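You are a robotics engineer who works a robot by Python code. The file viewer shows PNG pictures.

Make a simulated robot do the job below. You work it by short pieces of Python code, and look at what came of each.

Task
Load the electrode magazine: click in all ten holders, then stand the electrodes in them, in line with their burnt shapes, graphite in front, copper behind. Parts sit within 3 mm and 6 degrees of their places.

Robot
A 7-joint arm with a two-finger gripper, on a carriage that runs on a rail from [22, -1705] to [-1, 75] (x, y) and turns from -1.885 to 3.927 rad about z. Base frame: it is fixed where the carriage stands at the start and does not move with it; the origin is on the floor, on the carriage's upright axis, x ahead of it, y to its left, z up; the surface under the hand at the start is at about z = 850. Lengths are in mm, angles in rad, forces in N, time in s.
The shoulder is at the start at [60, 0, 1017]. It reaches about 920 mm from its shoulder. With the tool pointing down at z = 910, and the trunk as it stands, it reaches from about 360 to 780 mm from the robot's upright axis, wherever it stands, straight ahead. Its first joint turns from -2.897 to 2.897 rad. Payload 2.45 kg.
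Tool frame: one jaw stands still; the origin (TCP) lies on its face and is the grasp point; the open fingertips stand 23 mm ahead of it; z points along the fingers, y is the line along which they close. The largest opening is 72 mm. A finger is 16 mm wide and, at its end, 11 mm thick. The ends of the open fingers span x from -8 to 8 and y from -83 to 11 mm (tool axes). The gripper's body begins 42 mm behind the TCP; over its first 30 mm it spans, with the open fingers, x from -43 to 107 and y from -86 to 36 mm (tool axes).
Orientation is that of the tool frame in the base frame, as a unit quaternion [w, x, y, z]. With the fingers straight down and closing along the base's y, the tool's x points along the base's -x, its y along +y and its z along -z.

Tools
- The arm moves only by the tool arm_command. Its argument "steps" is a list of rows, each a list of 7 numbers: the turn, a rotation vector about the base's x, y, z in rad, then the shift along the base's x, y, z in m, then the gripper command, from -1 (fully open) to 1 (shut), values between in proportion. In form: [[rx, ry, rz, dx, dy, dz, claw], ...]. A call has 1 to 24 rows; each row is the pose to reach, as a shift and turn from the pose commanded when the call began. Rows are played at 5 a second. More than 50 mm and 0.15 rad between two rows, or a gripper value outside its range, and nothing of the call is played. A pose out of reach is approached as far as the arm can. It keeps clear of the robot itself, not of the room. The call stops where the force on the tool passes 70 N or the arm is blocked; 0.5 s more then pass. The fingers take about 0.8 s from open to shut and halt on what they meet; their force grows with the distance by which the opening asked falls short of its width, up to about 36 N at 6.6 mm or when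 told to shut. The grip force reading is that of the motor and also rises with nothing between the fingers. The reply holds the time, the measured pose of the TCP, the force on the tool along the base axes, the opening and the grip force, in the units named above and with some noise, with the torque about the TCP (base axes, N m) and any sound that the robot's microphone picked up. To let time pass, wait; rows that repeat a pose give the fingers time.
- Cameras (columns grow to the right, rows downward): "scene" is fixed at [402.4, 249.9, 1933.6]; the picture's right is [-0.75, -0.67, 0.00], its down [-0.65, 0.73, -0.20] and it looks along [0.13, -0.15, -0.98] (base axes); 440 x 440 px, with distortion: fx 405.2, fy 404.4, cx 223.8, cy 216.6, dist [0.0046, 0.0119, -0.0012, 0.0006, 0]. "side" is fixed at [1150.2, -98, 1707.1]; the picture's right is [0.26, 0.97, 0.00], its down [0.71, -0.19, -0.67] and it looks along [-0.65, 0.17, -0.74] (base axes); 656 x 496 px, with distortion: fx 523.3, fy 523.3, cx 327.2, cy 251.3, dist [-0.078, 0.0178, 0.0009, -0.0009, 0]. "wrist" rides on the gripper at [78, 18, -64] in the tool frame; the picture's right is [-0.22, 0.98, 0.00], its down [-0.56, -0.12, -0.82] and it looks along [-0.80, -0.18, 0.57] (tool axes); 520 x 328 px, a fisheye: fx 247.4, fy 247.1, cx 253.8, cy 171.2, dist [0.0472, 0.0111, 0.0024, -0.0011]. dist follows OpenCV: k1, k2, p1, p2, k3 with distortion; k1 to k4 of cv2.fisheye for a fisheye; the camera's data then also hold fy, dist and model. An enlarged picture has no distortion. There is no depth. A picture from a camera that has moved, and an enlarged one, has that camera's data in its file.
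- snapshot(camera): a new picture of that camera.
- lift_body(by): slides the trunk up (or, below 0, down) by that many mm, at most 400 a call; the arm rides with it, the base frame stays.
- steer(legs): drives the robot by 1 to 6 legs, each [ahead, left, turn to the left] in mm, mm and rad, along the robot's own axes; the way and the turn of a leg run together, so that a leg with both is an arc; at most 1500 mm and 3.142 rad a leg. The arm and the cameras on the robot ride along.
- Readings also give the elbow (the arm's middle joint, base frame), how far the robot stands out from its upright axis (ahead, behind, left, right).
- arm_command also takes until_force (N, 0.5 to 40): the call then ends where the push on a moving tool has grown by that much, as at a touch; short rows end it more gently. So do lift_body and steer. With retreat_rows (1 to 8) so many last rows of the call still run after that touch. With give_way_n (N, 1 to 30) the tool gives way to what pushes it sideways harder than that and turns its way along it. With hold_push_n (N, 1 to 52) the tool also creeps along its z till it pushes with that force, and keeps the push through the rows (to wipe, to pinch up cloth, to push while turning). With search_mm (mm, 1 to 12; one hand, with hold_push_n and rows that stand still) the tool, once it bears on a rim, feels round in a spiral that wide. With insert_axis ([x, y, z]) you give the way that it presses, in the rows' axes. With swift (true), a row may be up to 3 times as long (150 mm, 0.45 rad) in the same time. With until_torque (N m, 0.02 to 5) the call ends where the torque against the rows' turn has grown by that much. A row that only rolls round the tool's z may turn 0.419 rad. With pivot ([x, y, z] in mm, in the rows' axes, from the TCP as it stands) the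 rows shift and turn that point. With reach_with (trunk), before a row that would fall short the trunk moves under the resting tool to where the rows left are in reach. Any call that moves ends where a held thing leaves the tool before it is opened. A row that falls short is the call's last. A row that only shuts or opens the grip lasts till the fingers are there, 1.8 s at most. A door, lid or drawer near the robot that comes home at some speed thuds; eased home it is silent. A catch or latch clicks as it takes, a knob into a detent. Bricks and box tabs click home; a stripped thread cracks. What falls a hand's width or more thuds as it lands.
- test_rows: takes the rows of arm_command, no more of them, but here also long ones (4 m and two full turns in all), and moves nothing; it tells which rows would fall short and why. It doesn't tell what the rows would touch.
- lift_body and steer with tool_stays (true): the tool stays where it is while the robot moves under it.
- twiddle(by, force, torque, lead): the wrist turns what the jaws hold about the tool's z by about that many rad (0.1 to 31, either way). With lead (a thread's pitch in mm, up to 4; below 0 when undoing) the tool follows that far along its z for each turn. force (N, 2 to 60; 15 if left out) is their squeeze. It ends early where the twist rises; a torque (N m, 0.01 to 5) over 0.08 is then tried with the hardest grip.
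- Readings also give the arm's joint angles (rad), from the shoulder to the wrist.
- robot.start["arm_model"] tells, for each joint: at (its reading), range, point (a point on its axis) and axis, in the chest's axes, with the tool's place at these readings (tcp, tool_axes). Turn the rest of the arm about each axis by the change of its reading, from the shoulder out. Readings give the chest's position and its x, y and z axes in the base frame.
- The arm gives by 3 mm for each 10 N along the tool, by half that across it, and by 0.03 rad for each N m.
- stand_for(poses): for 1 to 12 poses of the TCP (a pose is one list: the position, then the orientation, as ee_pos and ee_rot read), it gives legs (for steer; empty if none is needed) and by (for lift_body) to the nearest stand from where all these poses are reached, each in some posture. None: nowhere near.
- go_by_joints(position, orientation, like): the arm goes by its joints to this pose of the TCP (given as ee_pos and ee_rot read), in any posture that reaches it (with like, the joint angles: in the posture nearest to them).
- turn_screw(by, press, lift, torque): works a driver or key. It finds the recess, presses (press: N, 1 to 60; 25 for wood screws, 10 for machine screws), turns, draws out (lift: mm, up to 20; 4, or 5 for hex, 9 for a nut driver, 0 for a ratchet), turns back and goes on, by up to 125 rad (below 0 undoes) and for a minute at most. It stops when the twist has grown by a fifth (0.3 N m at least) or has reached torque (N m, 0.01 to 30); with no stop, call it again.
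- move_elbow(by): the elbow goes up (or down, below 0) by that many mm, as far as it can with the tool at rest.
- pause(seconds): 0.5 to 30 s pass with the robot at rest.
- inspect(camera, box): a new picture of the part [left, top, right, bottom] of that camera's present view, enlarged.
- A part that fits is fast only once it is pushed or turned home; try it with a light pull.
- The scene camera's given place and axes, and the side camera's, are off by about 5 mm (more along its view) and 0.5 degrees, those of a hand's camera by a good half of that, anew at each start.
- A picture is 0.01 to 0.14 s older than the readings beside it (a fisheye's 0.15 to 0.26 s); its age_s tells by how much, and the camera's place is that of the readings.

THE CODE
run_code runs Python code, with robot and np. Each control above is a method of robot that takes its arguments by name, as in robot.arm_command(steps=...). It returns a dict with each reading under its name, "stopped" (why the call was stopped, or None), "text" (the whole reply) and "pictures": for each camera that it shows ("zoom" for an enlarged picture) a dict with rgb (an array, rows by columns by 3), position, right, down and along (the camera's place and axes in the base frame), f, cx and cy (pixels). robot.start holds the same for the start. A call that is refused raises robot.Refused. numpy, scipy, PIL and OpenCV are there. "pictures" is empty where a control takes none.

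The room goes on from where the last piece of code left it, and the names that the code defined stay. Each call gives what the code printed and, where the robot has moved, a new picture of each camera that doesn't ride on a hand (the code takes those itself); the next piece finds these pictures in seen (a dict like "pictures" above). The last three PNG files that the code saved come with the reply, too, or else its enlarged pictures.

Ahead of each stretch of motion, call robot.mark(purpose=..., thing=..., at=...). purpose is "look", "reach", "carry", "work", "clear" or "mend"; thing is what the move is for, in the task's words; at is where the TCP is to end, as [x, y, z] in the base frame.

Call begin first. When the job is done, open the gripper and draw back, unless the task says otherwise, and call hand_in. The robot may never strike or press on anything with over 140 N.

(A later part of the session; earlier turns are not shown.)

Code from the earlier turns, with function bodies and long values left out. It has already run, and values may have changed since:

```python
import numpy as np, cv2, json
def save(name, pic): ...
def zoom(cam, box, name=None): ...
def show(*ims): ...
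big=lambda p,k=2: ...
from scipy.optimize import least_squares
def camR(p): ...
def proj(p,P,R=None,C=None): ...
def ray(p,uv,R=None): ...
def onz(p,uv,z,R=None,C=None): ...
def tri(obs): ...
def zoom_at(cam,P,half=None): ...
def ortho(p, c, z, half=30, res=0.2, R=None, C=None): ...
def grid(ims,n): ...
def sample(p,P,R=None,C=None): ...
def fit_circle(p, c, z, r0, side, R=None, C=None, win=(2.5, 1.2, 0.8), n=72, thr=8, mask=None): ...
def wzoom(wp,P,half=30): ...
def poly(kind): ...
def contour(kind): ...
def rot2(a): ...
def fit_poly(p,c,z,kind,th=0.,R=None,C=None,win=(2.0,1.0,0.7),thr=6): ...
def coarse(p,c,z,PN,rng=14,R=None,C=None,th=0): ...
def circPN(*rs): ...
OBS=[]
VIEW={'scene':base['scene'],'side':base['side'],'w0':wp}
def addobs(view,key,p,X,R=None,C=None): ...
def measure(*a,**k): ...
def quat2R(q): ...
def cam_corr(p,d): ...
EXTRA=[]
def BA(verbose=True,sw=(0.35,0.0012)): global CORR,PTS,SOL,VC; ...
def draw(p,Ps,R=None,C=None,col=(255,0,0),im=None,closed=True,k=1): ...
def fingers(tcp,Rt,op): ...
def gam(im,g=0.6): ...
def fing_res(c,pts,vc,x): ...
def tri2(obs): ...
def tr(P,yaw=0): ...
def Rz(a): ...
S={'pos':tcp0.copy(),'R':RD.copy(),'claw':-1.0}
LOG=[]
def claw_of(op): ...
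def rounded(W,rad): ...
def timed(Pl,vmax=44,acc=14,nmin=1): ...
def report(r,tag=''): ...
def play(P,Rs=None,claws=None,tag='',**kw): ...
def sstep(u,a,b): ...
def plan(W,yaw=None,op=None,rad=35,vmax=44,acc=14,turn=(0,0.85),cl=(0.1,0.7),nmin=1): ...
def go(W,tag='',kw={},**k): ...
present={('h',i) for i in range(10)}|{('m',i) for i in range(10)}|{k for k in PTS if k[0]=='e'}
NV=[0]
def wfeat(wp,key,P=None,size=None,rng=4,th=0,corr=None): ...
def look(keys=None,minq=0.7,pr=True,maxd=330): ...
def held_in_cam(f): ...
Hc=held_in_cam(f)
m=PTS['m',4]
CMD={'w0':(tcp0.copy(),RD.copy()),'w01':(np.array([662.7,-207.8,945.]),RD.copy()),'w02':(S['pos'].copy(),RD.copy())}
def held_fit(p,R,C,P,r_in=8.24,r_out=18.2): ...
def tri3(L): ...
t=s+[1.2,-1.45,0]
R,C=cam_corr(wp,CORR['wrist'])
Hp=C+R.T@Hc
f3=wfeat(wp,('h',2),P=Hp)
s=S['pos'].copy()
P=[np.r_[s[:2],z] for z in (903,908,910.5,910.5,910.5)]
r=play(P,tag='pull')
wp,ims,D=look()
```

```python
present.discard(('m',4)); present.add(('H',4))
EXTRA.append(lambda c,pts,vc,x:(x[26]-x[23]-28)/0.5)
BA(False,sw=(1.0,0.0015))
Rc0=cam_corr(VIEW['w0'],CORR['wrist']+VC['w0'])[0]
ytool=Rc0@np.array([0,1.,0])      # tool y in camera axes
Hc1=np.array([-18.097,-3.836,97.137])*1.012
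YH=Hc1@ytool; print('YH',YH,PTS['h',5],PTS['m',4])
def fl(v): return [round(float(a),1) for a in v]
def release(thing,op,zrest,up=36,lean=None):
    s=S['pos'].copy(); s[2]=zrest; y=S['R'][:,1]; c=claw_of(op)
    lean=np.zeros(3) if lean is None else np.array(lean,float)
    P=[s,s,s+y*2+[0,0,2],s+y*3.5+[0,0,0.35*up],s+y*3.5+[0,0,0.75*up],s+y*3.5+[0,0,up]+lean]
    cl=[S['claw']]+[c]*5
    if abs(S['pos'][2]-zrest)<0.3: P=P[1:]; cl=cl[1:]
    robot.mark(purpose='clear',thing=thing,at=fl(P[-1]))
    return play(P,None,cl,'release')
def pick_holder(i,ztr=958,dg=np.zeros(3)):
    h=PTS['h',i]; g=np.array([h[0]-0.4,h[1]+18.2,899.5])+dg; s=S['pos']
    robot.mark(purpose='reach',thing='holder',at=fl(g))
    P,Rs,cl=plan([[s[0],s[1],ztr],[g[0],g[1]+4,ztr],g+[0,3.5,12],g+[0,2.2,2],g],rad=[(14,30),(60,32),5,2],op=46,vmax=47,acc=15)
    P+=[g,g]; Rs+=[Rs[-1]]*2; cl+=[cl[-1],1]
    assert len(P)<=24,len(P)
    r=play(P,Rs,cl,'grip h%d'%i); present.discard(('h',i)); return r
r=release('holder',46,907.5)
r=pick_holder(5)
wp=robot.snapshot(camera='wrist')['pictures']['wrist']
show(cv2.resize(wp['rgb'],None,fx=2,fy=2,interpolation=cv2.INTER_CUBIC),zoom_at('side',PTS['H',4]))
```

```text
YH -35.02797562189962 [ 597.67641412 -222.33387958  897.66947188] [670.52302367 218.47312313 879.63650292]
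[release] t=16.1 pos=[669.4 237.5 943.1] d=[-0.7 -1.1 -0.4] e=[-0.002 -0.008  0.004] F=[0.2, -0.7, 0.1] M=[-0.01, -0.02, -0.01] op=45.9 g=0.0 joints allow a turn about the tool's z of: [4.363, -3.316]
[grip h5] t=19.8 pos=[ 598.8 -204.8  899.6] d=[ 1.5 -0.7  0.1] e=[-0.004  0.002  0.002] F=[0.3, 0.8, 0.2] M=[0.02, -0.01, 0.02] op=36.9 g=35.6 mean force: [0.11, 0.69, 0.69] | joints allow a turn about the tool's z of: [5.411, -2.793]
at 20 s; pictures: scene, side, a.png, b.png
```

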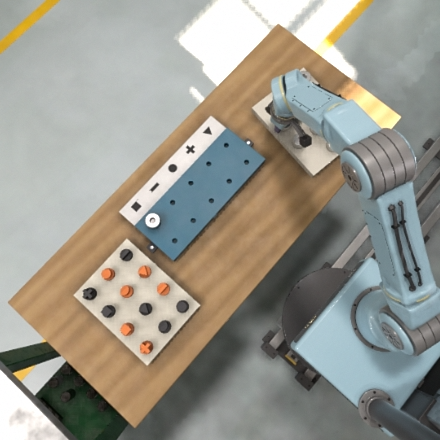

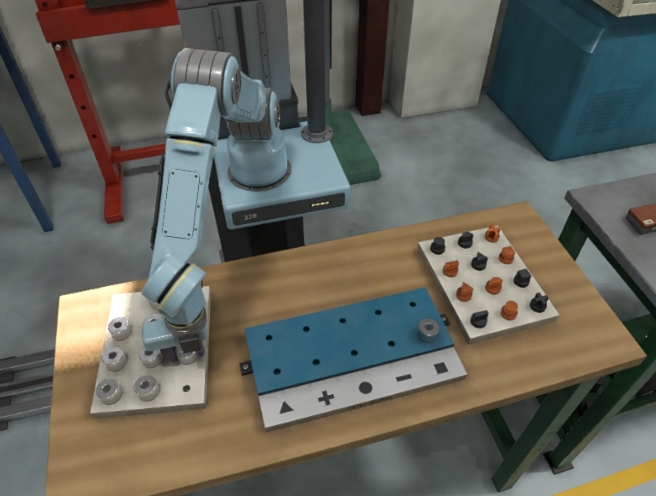

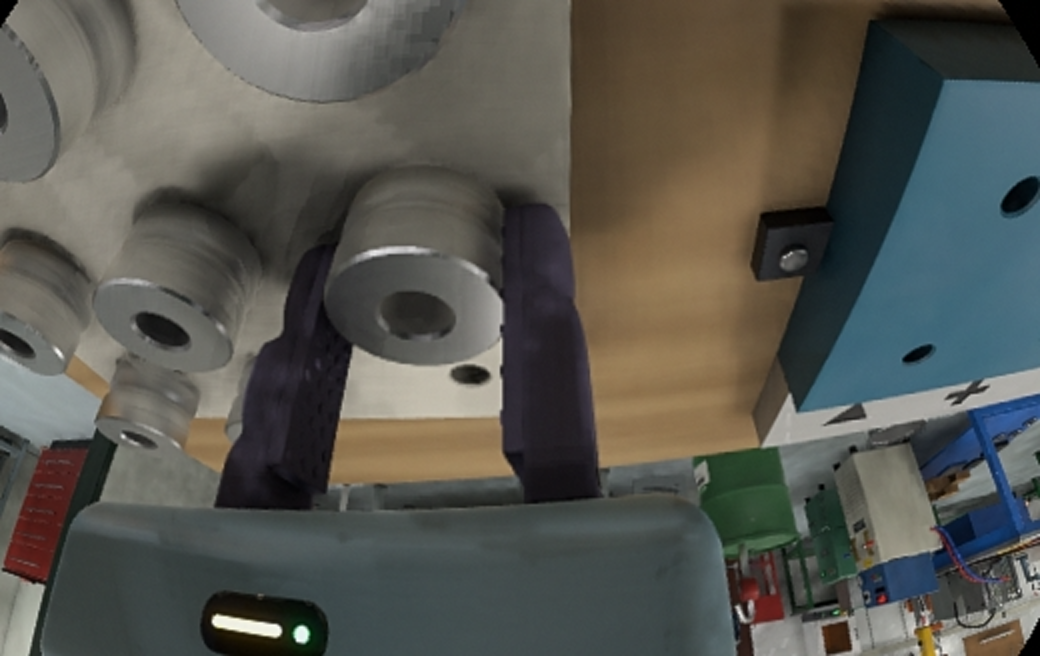

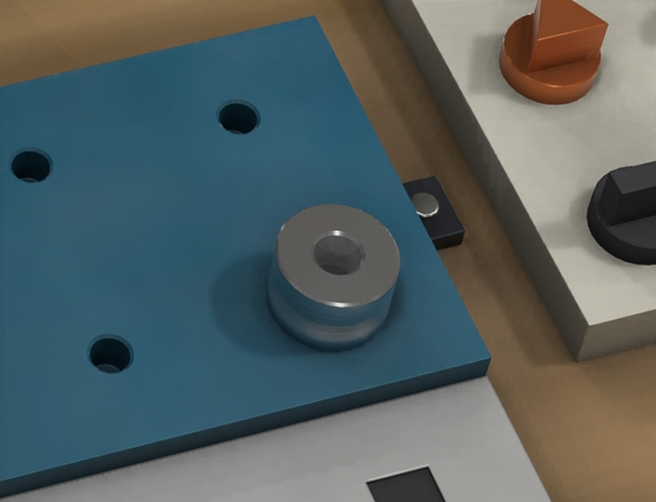

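```python
def fixed_meas(key,P=None,th=0,rng=4):
    P=PTS[key] if P is None else P; L=[];q=[]
    for cam in('scene','side'):
        p=zoom_at(cam,P); R,C=cam_corr(p,CORR[cam]); a=measure(p,key[0],key[1],P,R,C,rng=rng,th=th)
        if a is None: return None
        L.append((C,a[0])); q.append(np.round(a[1:],3))
    return tri3(L),q
X,q=fixed_meas(('H',4)); print((X-PTS['H',4]).round(2),X,q)
def locate(v,extra_prior=None):
    ob=[o for o in OBS if o[0]==v]
    def res(d):
        R,C=cam_corr(VIEW[v],CORR['wrist']+d); out=[]
        for _,k,dd in ob:
            e=np.cross(R@(PTS[k]-C),dd)/0.12; n=np.linalg.norm(e); out.append(e*np.sqrt(2*(np.sqrt(1+n*n)-1))/max(n,1e-9))
        return np.concatenate(out+[d/np.r_[[1.2]*3,[0.0018]*3]])
    s=least_squares(res,np.zeros(6),x_scale='jac')
    cov=np.linalg.inv(s.jac.T@s.jac)
    return s.x,len(ob),np.abs(s.fun[:-6]).max()*0.12 if ob else None,cov
def held_holder(wp,corr):
    R,C=cam_corr(wp,corr); Hp=C+R.T@Hc1
    f=wfeat(wp,('h',0),P=Hp,corr=corr); p,R,C,a=f
    a,b=held_fit(p,R,C,a[0]); v=R@(a[0]-C)
    s1=YH/(v@ytool); s2=18.18/b[1] if b is not None and b[2]>0.5 else s1
    print('   scale y/radius',round(s1,4),round(s2,4),'q',round(a[2],2))
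    return C+R.T@(v*(s1+s2)/2),v*(s1+s2)/2
def carry_holder(j,ztr=972,d=np.array([-0.3,17.2,0])):
    m=PTS['m',j]; t=np.array([m[0],m[1],943])+d; s=S['pos']
    robot.mark(purpose='carry',thing='holder',at=fl([t[0],t[1],911]))
    return go([[s[0],s[1],ztr],[t[0],t[1],ztr],t],rad=[(45,60),(60,25)],vmax=47,acc=15,tag='hover m%d'%j)
def aim_holder(j):
    wp,ims,D=look(pr=False,maxd=260); v='w%02d'%NV[0]
    d,n,e,cov=locate(v); corr=CORR['wrist']+d
    R,C=cam_corr(wp,corr); CMD[v]=(S['pos'].copy(),S['R'].copy())
    H,hc=held_holder(wp,corr)
    down=R.T@(Rc0@np.array([0,0,-1.]))
    tip=H+down*40
    dd=PTS['m',j]-tip
    print('   n',n,'res',e,'cam-cmd',(C-S['pos']).round(2),'holder-cmd',(H-S['pos']).round(2),'down',down.round(4),'corr',dd[:2].round(2))
    return dd[:2],H[2]-S['pos'][2],wp
r=carry_holder(9)
dxy,dz,wp=aim_holder(9)
show(cv2.resize(wp['rgb'],None,fx=2,fy=2,interpolation=cv2.INTER_CUBIC))
```

```text
[-0.05 -0.18 -1.78] [670.47067132 218.28863305 905.83306996] [array([1.   , 8.154]), array([0.736, 8.16 ])]
[hover m9] t=23.0 pos=[595.7 235.2 943.9] d=[-0.3  0.6  0.9] e=[-0.002  0.     0.002] F=[0.0, 1.2, -1.8] M=[0.05, 0.0, 0.0] op=36.9 g=35.9 joints allow a turn about the tool's z of: [4.712, -3.491]
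   scale y/radius 1.0145 1.0159 q 0.94
   n 5 res 0.25268133419022953 cam-cmd [-73.55  17.21  61.1 ] holder-cmd [ -1.73 -17.69   0.53] down [-0.0008  0.0001 -1.    ] corr [2.06 0.49]
at 23 s; pictures: scene, side, a.png
```

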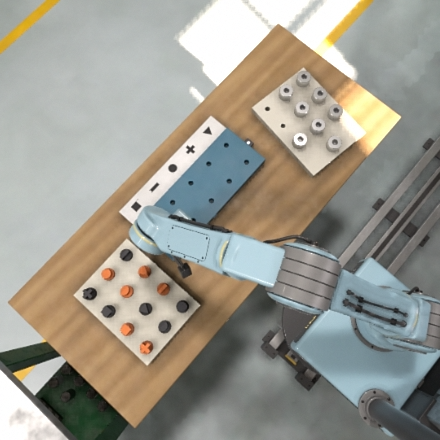

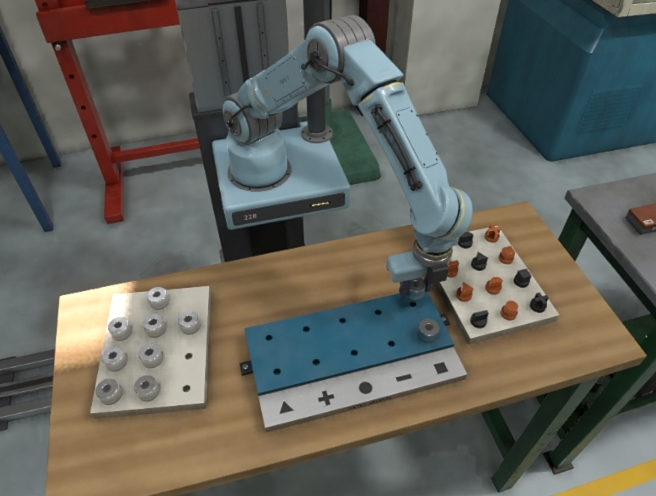

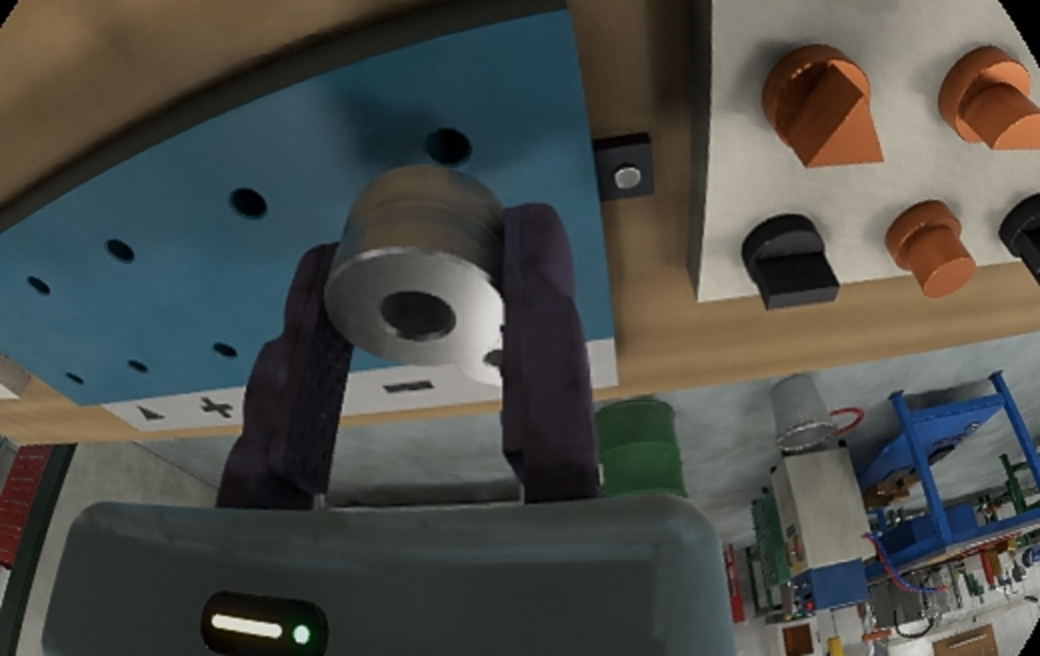

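```python
EXTRA[1]=lambda c,pts,vc,x:(x[26]-x[23]-26.15)/0.2
BA(False,sw=(1.0,0.0015))
def seat_holder(j,dxy,dz):
    zs=PTS['H',j][2]-dz; s=S['pos'].copy(); t=s[:2]+dxy
    zz=np.linspace(s[2],zs+6.5,8)[1:]
    r=play([np.r_[t,z] for z in zz],tag='enter',until_force=8)
    if r['stopped']: return None,r
    robot.mark(purpose='work',thing='holder',at=fl([*t,zs]))
    r=play([np.r_[t,zs+z] for z in (2,-2,-6,-9,-10.5,-10.5,-5,0.5,2.8,2.8,2.8)],tag='press+pull')
    ok='snap' in r['text'] and r['ft_force'][2]<-4.5 and r['ee_pos'][2]<zs+2.5
    if ok: present.discard(('m',j)); present.add(('H',j))
    return (zs if ok else None),r
zs,r=seat_holder(9,dxy,dz); print(zs)
```

```text
[enter] t=25.0 pos=[596.6 236.  919.3] d=[-1.5  0.9  7.9] e=[-0.004  0.006 -0.002] F=[-2.0, -1.8, -2.4] M=[0.01, 0.11, -0.04] op=36.9 g=35.7 joints allow a turn about the tool's z of: [4.538, -3.665] | stopped in row 7: the force on the tool changed by as much as was asked; the commanded pose now lies on the row's line, as far along as the tool got
None
at 25 s; pictures: scene, side
```

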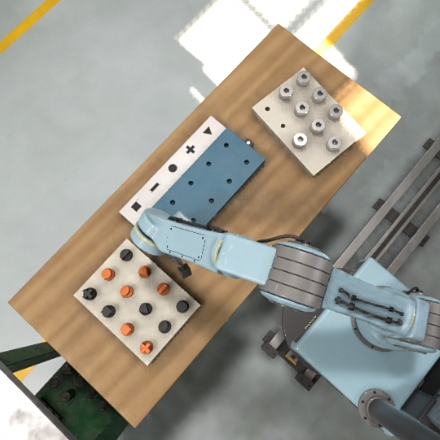

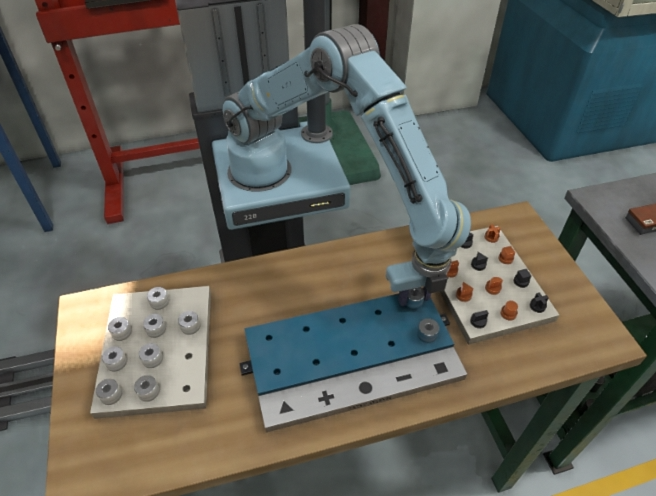

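```python
S['pos'][2]=919.0
dxy,dz,wp=aim_holder(9)
print(dxy,dz)
show(cv2.resize(wp['rgb'],None,fx=2,fy=2,interpolation=cv2.INTER_CUBIC),zoom_at('side',PTS['m',9]+[0,0,15]))
```

```text
scale y/radius 1.0143 1.0174 q 0.96
   n 6 res 0.0662470584441068 cam-cmd [-73.25  17.52  57.85] holder-cmd [ -1.71 -17.67  -3.01] down [-0.0049 -0.0013 -1.    ] corr [0.1  0.19]
[0.10430139 0.18637642] -3.009537782872485
at 25 s; pictures: a.png, b.png
```

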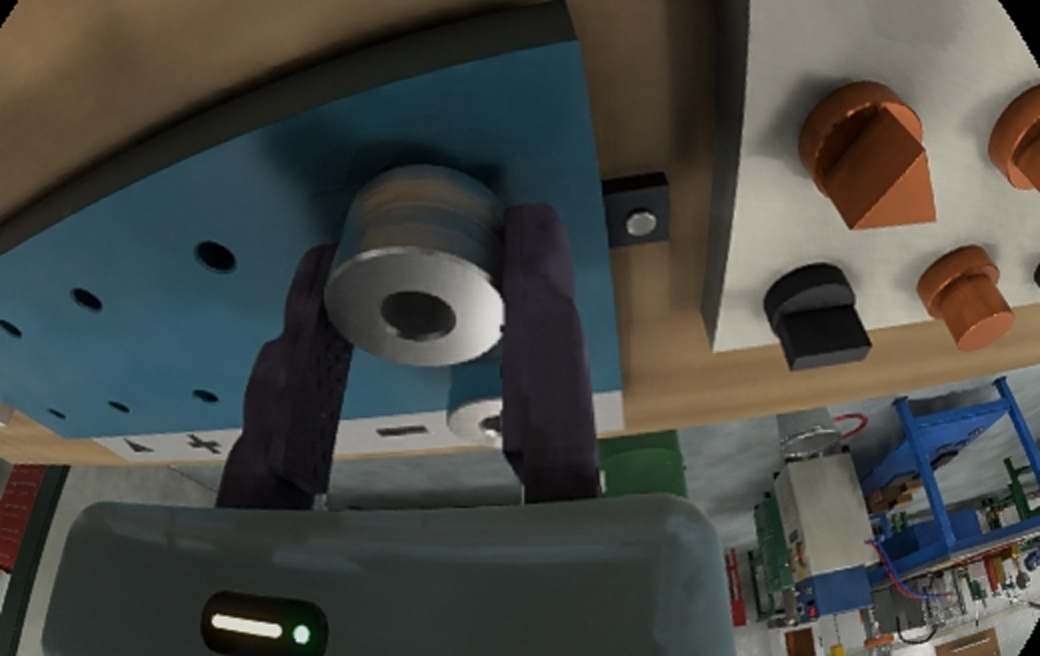

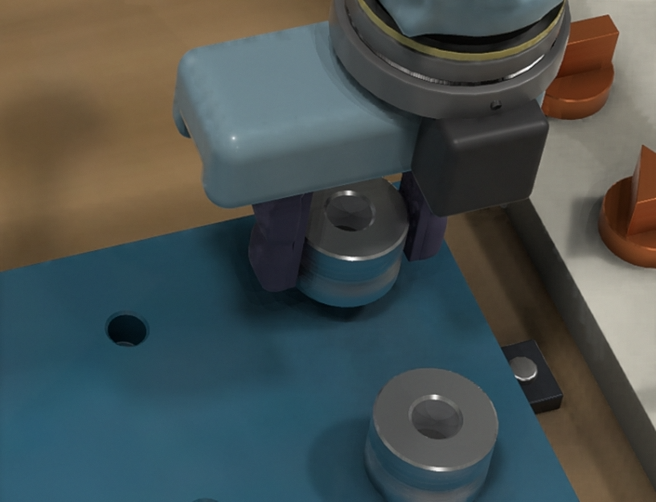

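```python
S['pos'][2]=917.5
zs=907.0; t=S['pos'][:2]+[-0.3,-0.2]
robot.mark(purpose='work',thing='holder',at=fl([*t,zs]))
r=play([np.r_[t,zs+z] for z in (6,2,-2,-6,-9,-10.5,-10.5,-5,0.5,2.5,2.5,2.5)],tag='press+pull')
dxy,dz,wp=aim_holder(9); print(dz+S['pos'][2], wp['position'])
show(cv2.resize(wp['rgb'],None,fx=2,fy=2,interpolation=cv2.INTER_CUBIC))
```

```text
[press+pull] t=27.5 pos=[597.  235.3 908. ] d=[-0.8  0.4 -1.5] e=[0.    0.002 0.   ] F=[-0.4, -2.0, -10.9] M=[0.09, 0.01, -0.02] op=36.9 g=36.6 mean force: [-0.55, -0.04, -10.36] | joints allow a turn about the tool's z of: [4.538, -3.665] | heard: snap
   scale y/radius 1.0144 1.0164 q 0.96
   n 6 res 0.06353357707072163 cam-cmd [-73.18  17.28  56.73] holder-cmd [ -1.53 -17.61  -4.1 ] down [-0.0035  0.0015 -1.    ] corr [0.16 0.21]
905.397290741158 [517.8 251.8 972.2]
at 28 s; pictures: scene, side, a.png
```

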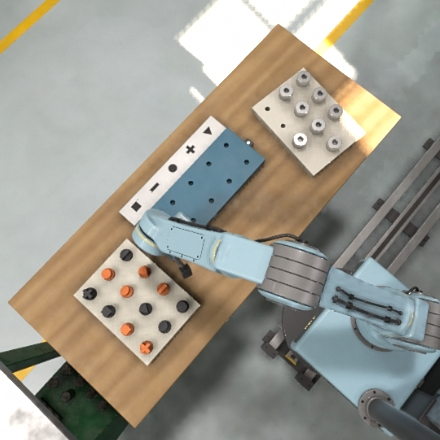

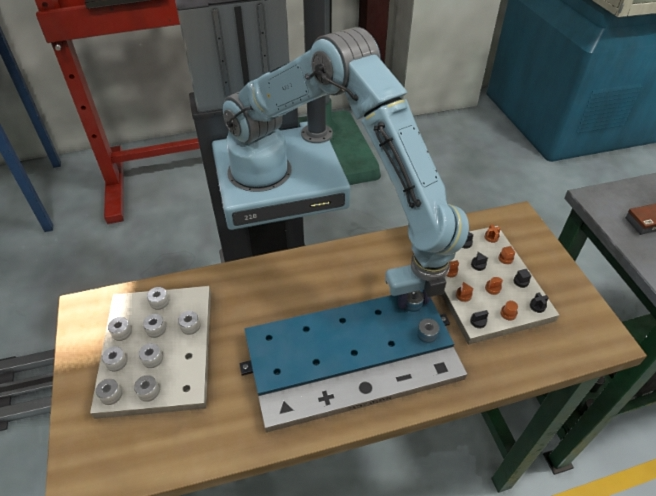

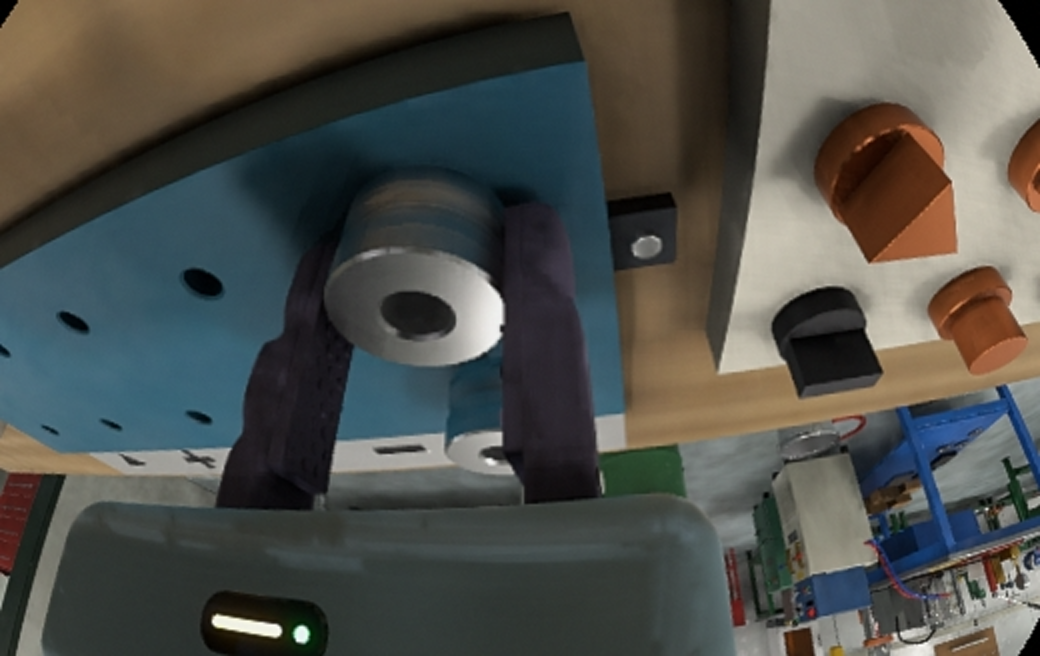

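```python
present.discard(('m',9)); present.add(('H',9))
def seat_holder(j,dxy,dz):
    zs=PTS['H',j][2]-dz; s=S['pos'].copy(); t=s[:2]+dxy
    zz=np.linspace(s[2],zs+7,8)[1:]
    r=play([np.r_[t,z] for z in zz],tag='enter',until_force=16)
    if r['stopped']: return None,r
    robot.mark(purpose='work',thing='holder',at=fl([*t,zs]))
    r=play([np.r_[t,zs+z] for z in (2.5,-2,-6,-9,-10.5,-10.5,-5,0,2,2,2)],tag='press+pull')
    ok='snap' in r['text'] and r['ft_force'][2]<-4.0 and r['ee_pos'][2]<zs+4
    if ok: present.discard(('m',j)); present.add(('H',j))
    return (zs if ok else None),r
def cycle(i,j,zs_prev):
    release('holder',46,zs_prev)
    r=pick_holder(i)
    assert not r['stopped'] and 35<r['opening']<39
    r=carry_holder(j)
    assert not r['stopped'] and 35<r['opening']<39
    dxy,dz,wp=aim_holder(j)
    assert np.abs(dxy).max()<4
    return seat_holder(j,dxy,dz)
zs,r=cycle(8,3,906.0); print(zs)
wp=robot.snapshot(camera='wrist')['pictures']['wrist']
show(cv2.resize(wp['rgb'],None,fx=2,fy=2,interpolation=cv2.INTER_CUBIC))
```

```text
[release] t=29.3 pos=[597.3 237.8 943.1] d=[-0.5 -0.6  1.1] e=[0.    0.002 0.   ] F=[0.2, 1.4, 0.8] M=[0.01, -0.02, 0.0] op=45.7 g=0.0 joints allow a turn about the tool's z of: [4.538, -3.491]
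[grip h8] t=33.1 pos=[ 531.9 -193.2  901.4] d=[0.3 1.5 1.9] e=[-0.002  0.     0.002] F=[-1.2, 0.0, 0.4] M=[0.07, 0.01, 0.0] op=37.3 g=35.8 mean force: [-0.23, -0.21, 0.35] | joints allow a turn about the tool's z of: [5.585, -2.967]
[hover m3] t=36.0 pos=[669.4 164.3 945.2] d=[-1.8  0.7  2.2] e=[-0.002  0.     0.   ] F=[0.1, 0.0, -1.2] M=[0.0, 0.0, 0.02] op=37.3 g=36.0 joints allow a turn about the tool's z of: [4.538, -3.316]
   scale y/radius 1.0481 1.0459 q 0.93
   n 4 res 0.022926136944299815 cam-cmd [-73.45  17.59  65.16] holder-cmd [  0.11 -17.2    2.72] down [-0.0002  0.0005 -1.    ] corr [ 0.19 -0.02]
[enter] t=37.7 pos=[670.7 164.  915.1] d=[-0.7  0.4  5.4] e=[-0.004  0.     0.   ] F=[-0.8, 0.2, 3.9] M=[-0.05, 0.09, -0.05] op=37.3 g=34.8 joints allow a turn about the tool's z of: [4.538, -3.316]
[press+pull] t=40.0 pos=[670.1 164.6 909.4] d=[-1.3  1.   4.7] e=[-0.004 -0.004  0.   ] F=[-3.3, 0.6, 3.3] M=[-0.09, -0.06, -0.04] op=37.3 g=35.4 mean force: [-2.96, 0.93, 3.11] | joints allow a turn about the tool's z of: [4.538, -3.316] | heard: snap
None
at 40 s; pictures: scene, side, a.png
```

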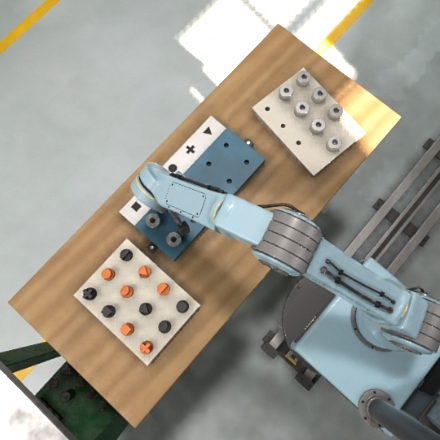

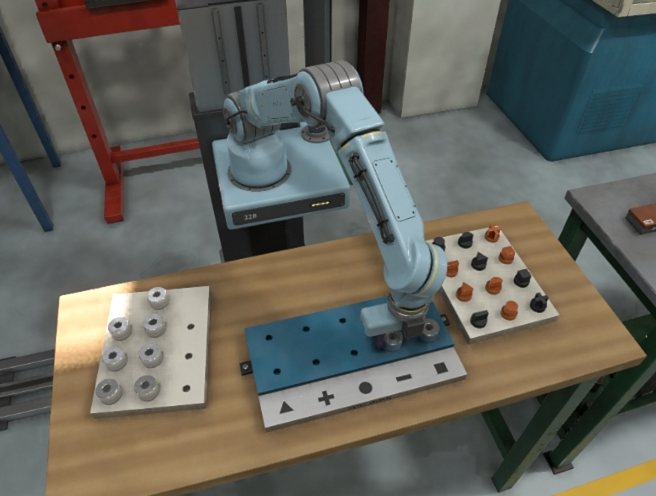

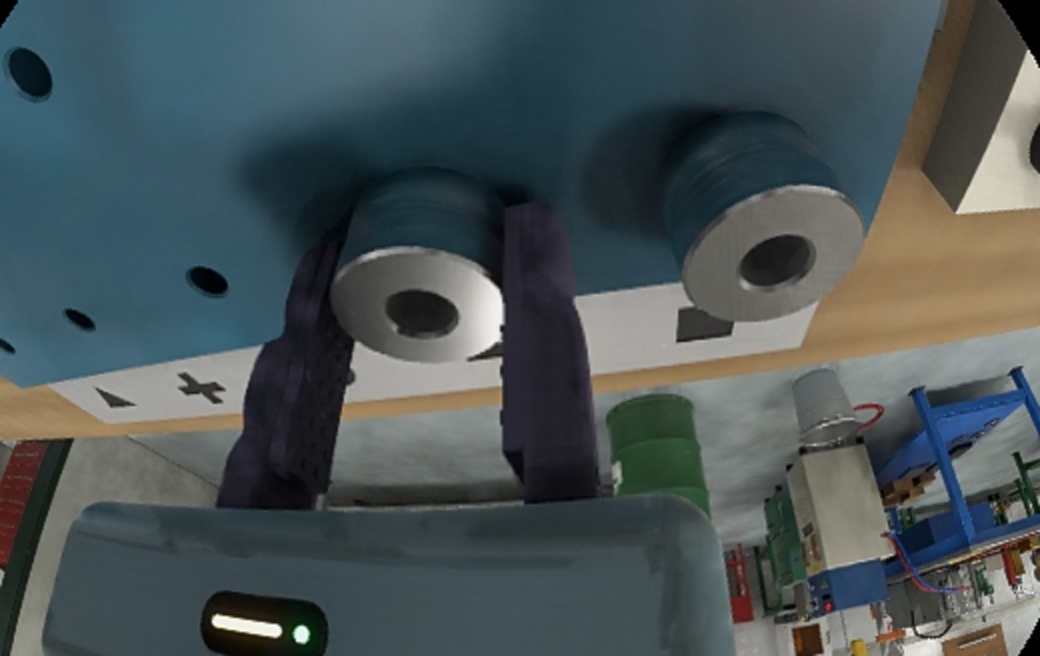

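```python
t=S['pos'][:2]+[-0.3,0]
r=play([np.r_[t,z] for z in (907.5,909.7,909.7,909.7)],tag='pull')
wp=robot.snapshot(camera='wrist')['pictures']['wrist']
dxy,dz,wp=aim_holder(3); print(dz+S['pos'][2], wp['position'])
```

```text
[pull] t=40.9 pos=[670.4 164.5 909.6] d=[-0.7  0.9 -0.1] e=[0.    0.006 0.   ] F=[-3.7, -0.1, -6.0] M=[-0.01, 0.04, -0.06] op=37.3 g=36.0 mean force: [-3.97, -0.32, -5.87] | joints allow a turn about the tool's z of: [4.538, -3.316]
   scale y/radius 1.0456 1.0518 q 0.96
   n 4 res 0.05660272529801748 cam-cmd [-72.67  17.77  58.52] holder-cmd [  0.87 -17.33  -4.31] down [-0.0041  0.0003 -1.    ] corr [-0.3   0.14]
905.3920148836593 [592.4 181.7 973.5]
at 41 s; pictures: scene, side, 241_zoom.png, 242_zoom.png, 243_zoom.png
```

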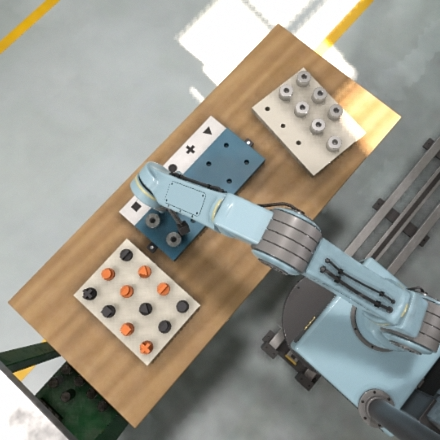

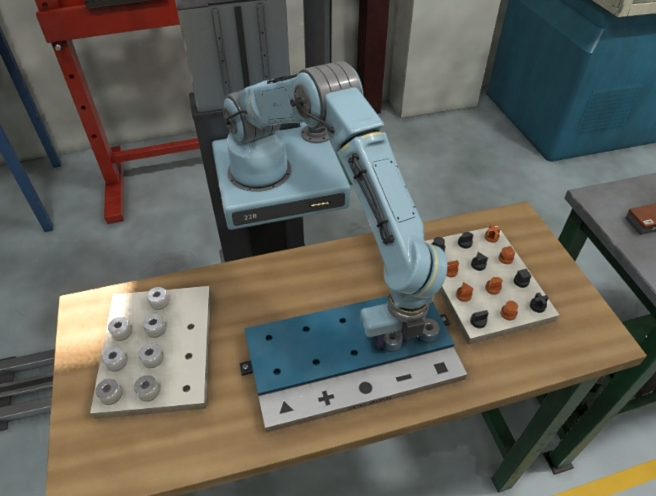

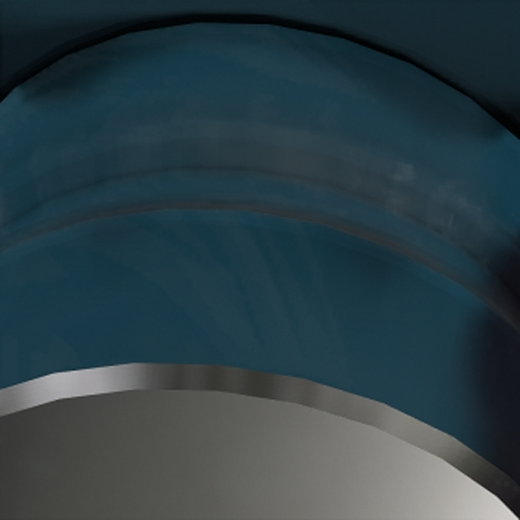

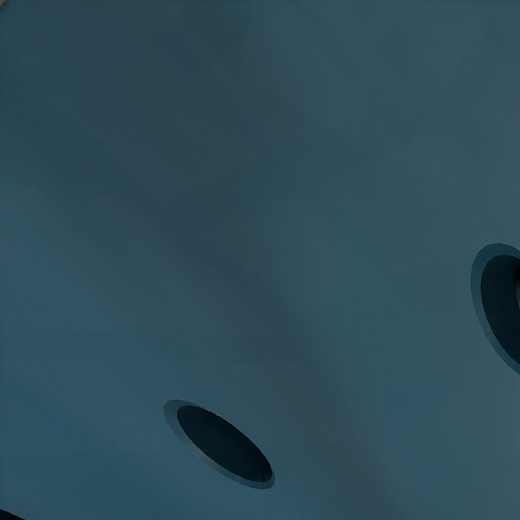

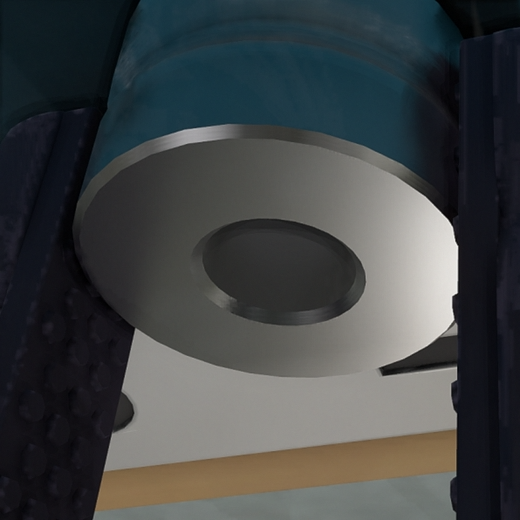

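```python
present.discard(('m',3)); present.add(('H',3))
S['pos'][2]+=1.5
def carry_holder(j,ztr=970,d=np.array([0.2,17.3,0])):
    m=PTS['m',j]; t=np.array([m[0],m[1],942])+d; s=S['pos']
    S['zgrip']=s[2]
    robot.mark(purpose='carry',thing='holder',at=fl([t[0],t[1],912]))
    P,Rs,cl=plan([[s[0],s[1],ztr],[t[0],t[1],ztr],t+[0,0,1]],rad=[(45,60),(60,22)],vmax=47,acc=15)
    return play(P+[t],Rs+Rs[-1:],cl+cl[-1:],'hover m%d'%j)
def seat_holder(j,dxy,dz):
    zs=S['zgrip']+8.15; s=S['pos'].copy(); t=s[:2]+dxy
    zz=np.linspace(s[2],zs+7,7)[1:]
    r=play([np.r_[t,z] for z in zz],tag='enter',until_force=16)
    if r['stopped']: return None,r
    robot.mark(purpose='work',thing='holder',at=fl([*t,zs]))
    r=play([np.r_[t,zs+z] for z in (2.5,-2,-6,-9,-11,-11,-5,0,2.4,2.4,2.4)],tag='press+pull')
    ok='snap' in r['text'] and r['mean force'][2]<-4.0 and r['ee_pos'][2]<zs+3
    if ok: present.discard(('m',j)); present.add(('H',j))
    return (zs if ok else None),r
print(r.keys())
zs,r=cycle(1,8,909.3); print(zs)
wp=robot.snapshot(camera='wrist')['pictures']['wrist']
show(cv2.resize(wp['rgb'],None,fx=2,fy=2,interpolation=cv2.INTER_CUBIC))
```

```text
dict_keys(['stopped', 'text', 'time', 'ee_pos', 'ee_rot', 'ft_force', 'mean force', 'ft_torque', 'opening', 'gripper_force', 'joint angles', 'elbow', "joints allow a turn about the tool's z of", 'trunk travel left (down, up)', 'robot x, y, heading', 'stands out', 'chest position', 'chest axes', 'pictures'])
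[release] t=42.7 pos=[670.7 167.7 945.4] d=[-0.4  0.6  0.1] e=[0.    0.004 0.   ] F=[0.6, -0.4, -0.4] M=[0.0, -0.03, 0.0] op=46.1 g=0.0 joints allow a turn about the tool's z of: [4.538, -3.316]
[grip h1] t=46.6 pos=[ 654.  -278.7  898.7] d=[ 0.8  0.6 -0.8] e=[0.    0.006 0.   ] F=[0.4, 0.1, 0.6] M=[0.0, 0.01, -0.02] op=37.2 g=35.8 mean force: [-0.07, 0.25, -0.28] | joints allow a turn about the tool's z of: [5.236, -2.443]
[hover m8] t=50.1 pos=[597.1 164.1 942.5] d=[-0.4  1.4  0.5] e=[ 0.002  0.002 -0.002] F=[0.3, 0.2, -2.5] M=[0.01, -0.02, 0.0] op=37.2 g=35.6 joints allow a turn about the tool's z of: [4.887, -3.491]
   scale y/radius 1.0124 1.0082 q 0.97
   n 5 res 0.12334347254491831 cam-cmd [-72.69  17.71  59.99] holder-cmd [ -1.02 -17.23  -0.38] down [-0.001   0.0023 -1.    ] corr [ 0.86 -0.17]
[enter] t=51.7 pos=[598.2 162.7 916.4] d=[-0.1  0.2  1.8] e=[ 0.     0.004 -0.002] F=[-2.1, -0.3, 1.9] M=[-0.01, 0.08, -0.07] op=37.2 g=36.2 joints allow a turn about the tool's z of: [4.887, -3.491]
[press+pull] t=54.0 pos=[597.6 164.4 908.2] d=[-0.7  1.9 -1.8] e=[0.004 0.002 0.002] F=[-0.7, -0.8, -11.1] M=[0.15, 0.03, 0.02] op=37.2 g=35.2 mean force: [0.13, -0.59, -10.39] | joints allow a turn about the tool's z of: [4.887, -3.491] | heard: snap
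907.65
at 54 s; pictures: scene, side, a.png
```

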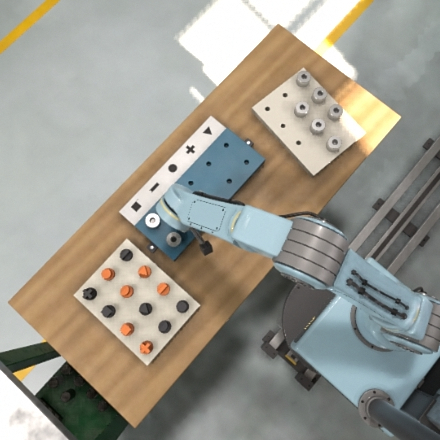

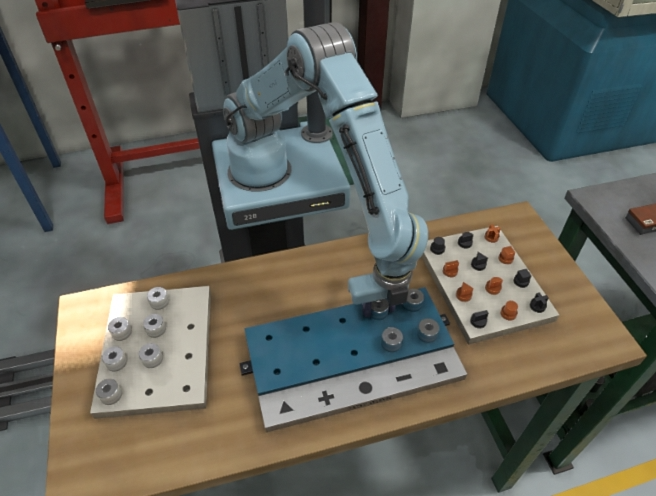

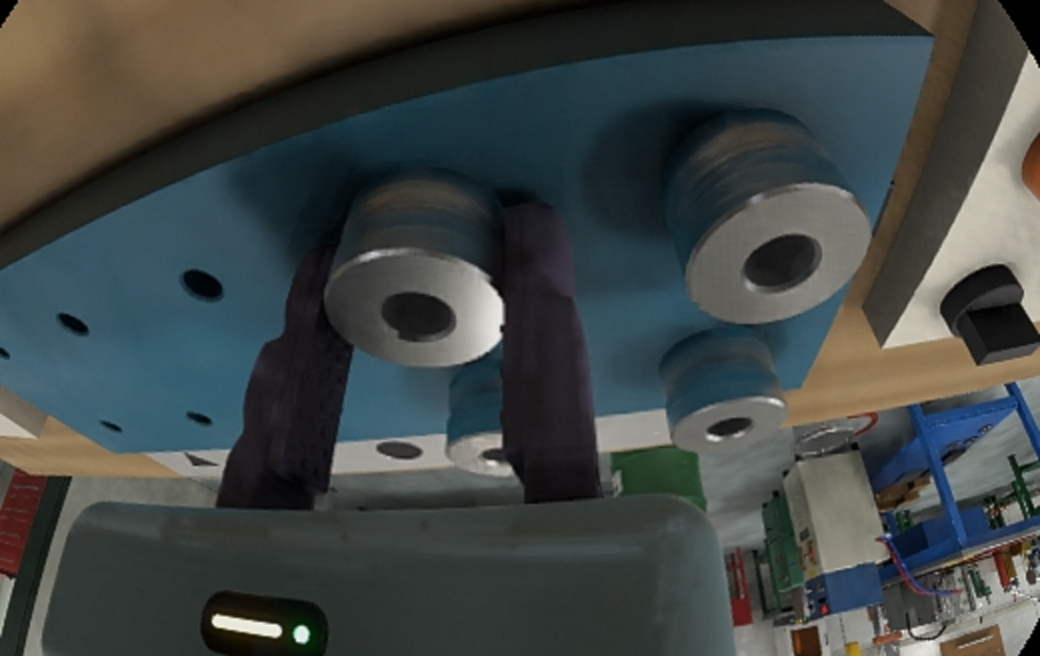

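```python
def cycle(i,j,zs_prev):
    release('holder',46,zs_prev)
    r=pick_holder(i,dg=np.array([-0.4,0,0.3]))
    assert not r['stopped'] and 35<r['opening']<39
    r=carry_holder(j,d=np.array([-0.1,17.2,0]))
    assert not r['stopped'] and 35<r['opening']<39
    dxy,dz,wp=aim_holder(j)
    assert np.abs(dxy).max()<4
    return seat_holder(j,dxy+[-0.4,0],dz)
for i,j in((4,2),(7,7)):
    zs,r=cycle(i,j,zs); print(zs)
    if zs is None: break
wp=robot.snapshot(camera='wrist')['pictures']['wrist']
show(cv2.resize(wp['rgb'],None,fx=2,fy=2,interpolation=cv2.INTER_CUBIC))
```

```text
[release] t=55.8 pos=[598.  165.9 944.2] d=[-0.3 -0.1  0.6] e=[-0.002 -0.004  0.   ] F=[0.1, -0.1, -0.2] M=[-0.01, 0.0, -0.01] op=45.8 g=0.0 joints allow a turn about the tool's z of: [4.887, -3.491]
[grip h4] t=59.6 pos=[ 586.2 -269.   899.6] d=[-1.1  0.7 -0.2] e=[ 0.    -0.002  0.   ] F=[0.1, -0.2, -0.3] M=[-0.01, 0.03, 0.03] op=37.5 g=36.1 mean force: [0.08, -0.01, 0.05] | joints allow a turn about the tool's z of: [5.411, -2.618]
[hover m2] t=62.1 pos=[654.7  17.5 970.2] d=[-17.7 -73.9  28.2] e=[ 0.    -0.002  0.002] F=[-0.1, 1.1, -0.6] M=[-0.05, 0.02, 0.0] op=0.2 g=26.2 joints allow a turn about the tool's z of: [5.061, -3.142] | stopped in row 11: the held thing left the tool; the commanded pose is now the measured one
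Traceback (most recent call last):
  File "code32", line 12, in <module>
    zs,r=cycle(i,j,zs); print(zs)
         ~~~~~^^^^^^^^
  File "code32", line 7, in cycle
    assert not r['stopped'] and 35<r['opening']<39
           ^^^^^^^^^^^^^^^^^^^^^^^^^^^^^^^^^^^^^^^
AssertionError
at 62 s; pictures: scene, side
```

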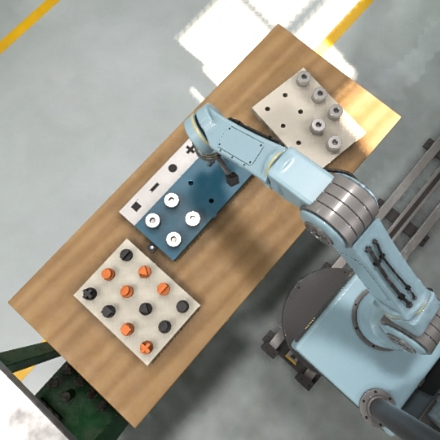

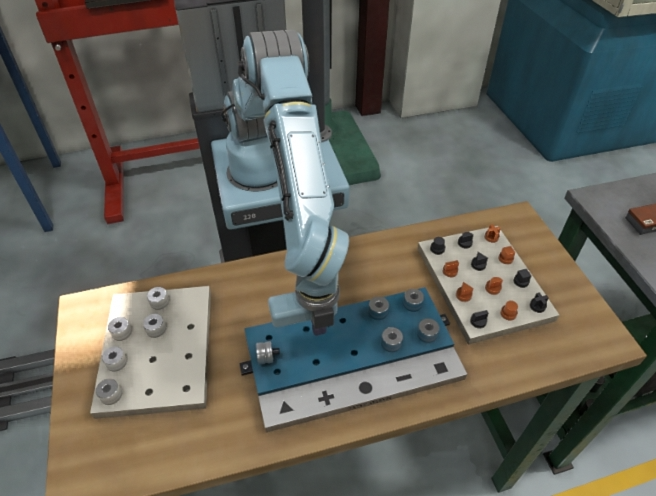

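```python
print(LOG[-1][1]['text'])
S['pos']=np.array(LOG[-1][1]['ee_pos'],float); S['R']=quat2R(LOG[-1][1]['ee_rot'])
wp=robot.snapshot(camera='wrist')['pictures']['wrist']; print(wp['position'])
Pf=np.array([635,-72,899.])
a=zoom_at('side',Pf); b=zoom_at('scene',Pf)
show(cv2.resize(wp['rgb'],None,fx=2,fy=2,interpolation=cv2.INTER_CUBIC),a,b)
```

```text
time: 62.1
ee_pos: [654.7, 17.5, 970.2]
ee_rot: [0.001, -0.001, 1.0, 0.0]
ft_force: [-0.1, 1.1, -0.6]
ft_torque: [-0.05, 0.02, 0.0]
opening: 0.2
gripper_force: 26.2
joint angles: [-0.086, 0.735, -0.098, 1.401, -0.244, 1.182, -0.354]
elbow: [357.7, 22.3, 1291.5]
joints allow a turn about the tool's z of: [5.061, -3.142]
trunk travel left (down, up): [-500.0, 90.0]
robot x, y, heading: [-1.7, -2.7, 0.0]
stands out: [711.0, 228.0, 286.0, 1917.0]
chest position: [-0.1, 0.7, 1017.0]
chest axes: [[1.0, 0.0, -0.0004], [0.0, 1.0, -0.0012], [0.0004, 0.0012, 1.0]]
stopped in row 11: the held thing left the tool; the commanded pose is now the measured one
[ 575.3   34.6 1033.5]
at 62 s; pictures: a.png, b.png, c.png
```

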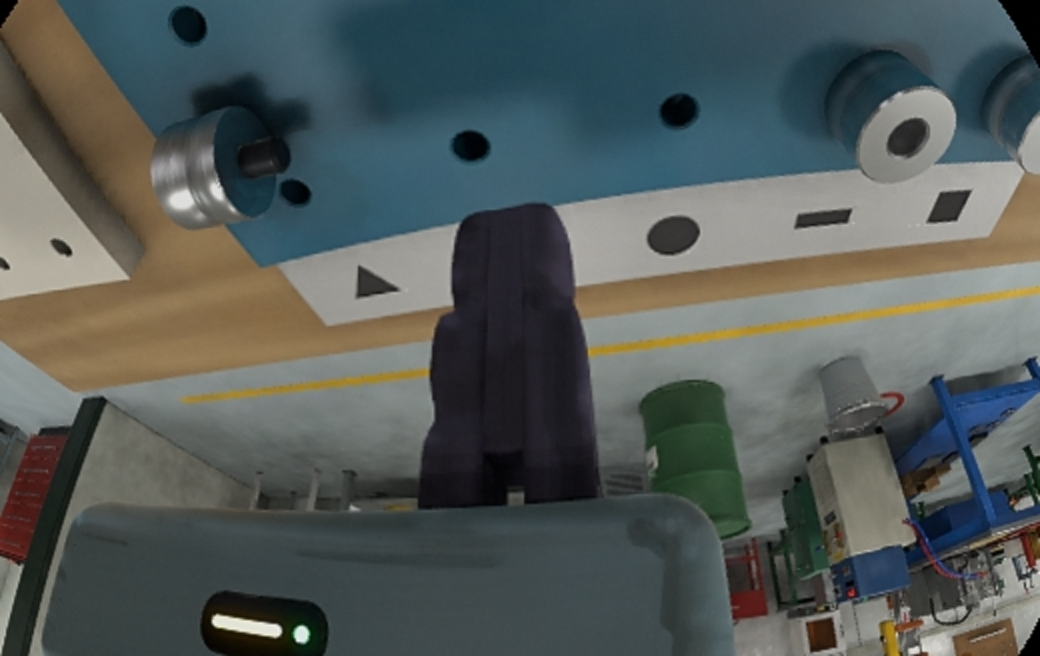

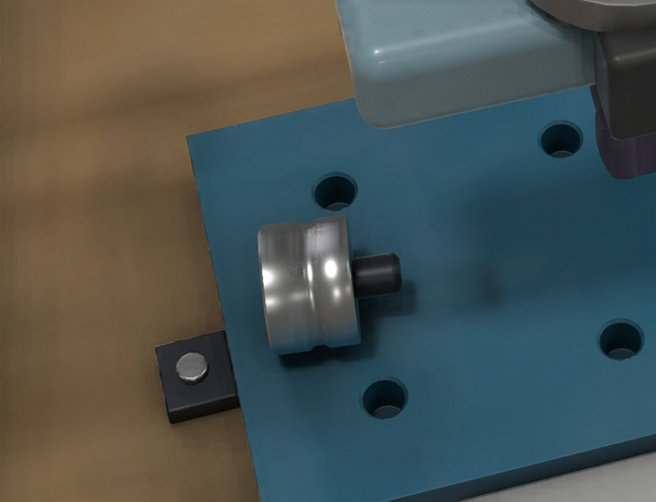

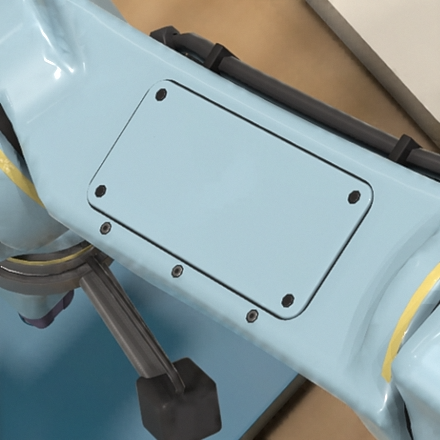

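```python
wp,ims,D=look(pr=True,maxd=260); v='w%02d'%NV[0]
d,n,e,cov=locate(v); corr=CORR['wrist']+d; print(d,n,e)
pw_=zoom('wrist',[68,42,152,126]); ps_=zoom_at('side',Pf)
Rw,Cw=cam_corr(pw_,corr); Rs_,Cs_=cam_corr(ps_,CORR['side'])
def cyl(q,n=48):
    # q: centre of the stud-side face (x,y,z), yaw, pitch of the stud's direction
    a=np.array([np.cos(q[3])*np.cos(q[4]),np.sin(q[3])*np.cos(q[4]),np.sin(q[4])]); u=np.cross(a,[0,0,1.]); u/=np.linalg.norm(u); w=np.cross(u,a)
    t=np.linspace(0,2*np.pi,n,endpoint=False); D=np.outer(np.cos(t),u)+np.outer(np.sin(t),w)
    return [q[:3]+a*s+D*r for s,r in((0,18.2),(-0.8,19),(-25.3,19),(-26.1,18.2),(13,6),(14,5),(0,6))]
X0=onz(ps_,[[354,281]],898.6,Rs_,Cs_)[0]; X1=onz(ps_,[[401,273]],898.6,Rs_,Cs_)[0]; X2=onz(ps_,[[264,290]],898.6,Rs_,Cs_)[0]
print(X0,X1,X2)
q0=np.r_[X0,np.arctan2(*(X1-X2)[1::-1]),0]; print(q0)
show(gam(draw(pw_,cyl(q0),Rw,Cw,k=2),0.8),gam(draw(ps_,cyl(q0),Rs_,Cs_,k=3)[550:1150,700:1300],0.8))
```

```text
('H', 3) [-0.42  0.93] [0.99 8.48]
   ('m', 0) [-0.66 -0.98] [0.86 7.24]
   ('m', 1) [-0.79 -0.9 ] [0.99 7.32]
   ('m', 2) [-0.85 -0.23] [0.82 7.34]
   ('m', 5) [-0.88 -1.27] [0.92 7.26]
[ 1.07698173 -0.3006304   1.4226265   0.00096748  0.00205545  0.00014275] 5 0.17548020758371252
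[645.62748714 -71.86804585 898.6       ] [646.50347269 -57.86051394 898.6       ] [641.83634103 -98.18294225 898.6       ]
[645.62748714 -71.86804585 898.6          1.45556379   0.        ]
at 62 s; pictures: a.png, b.png
```

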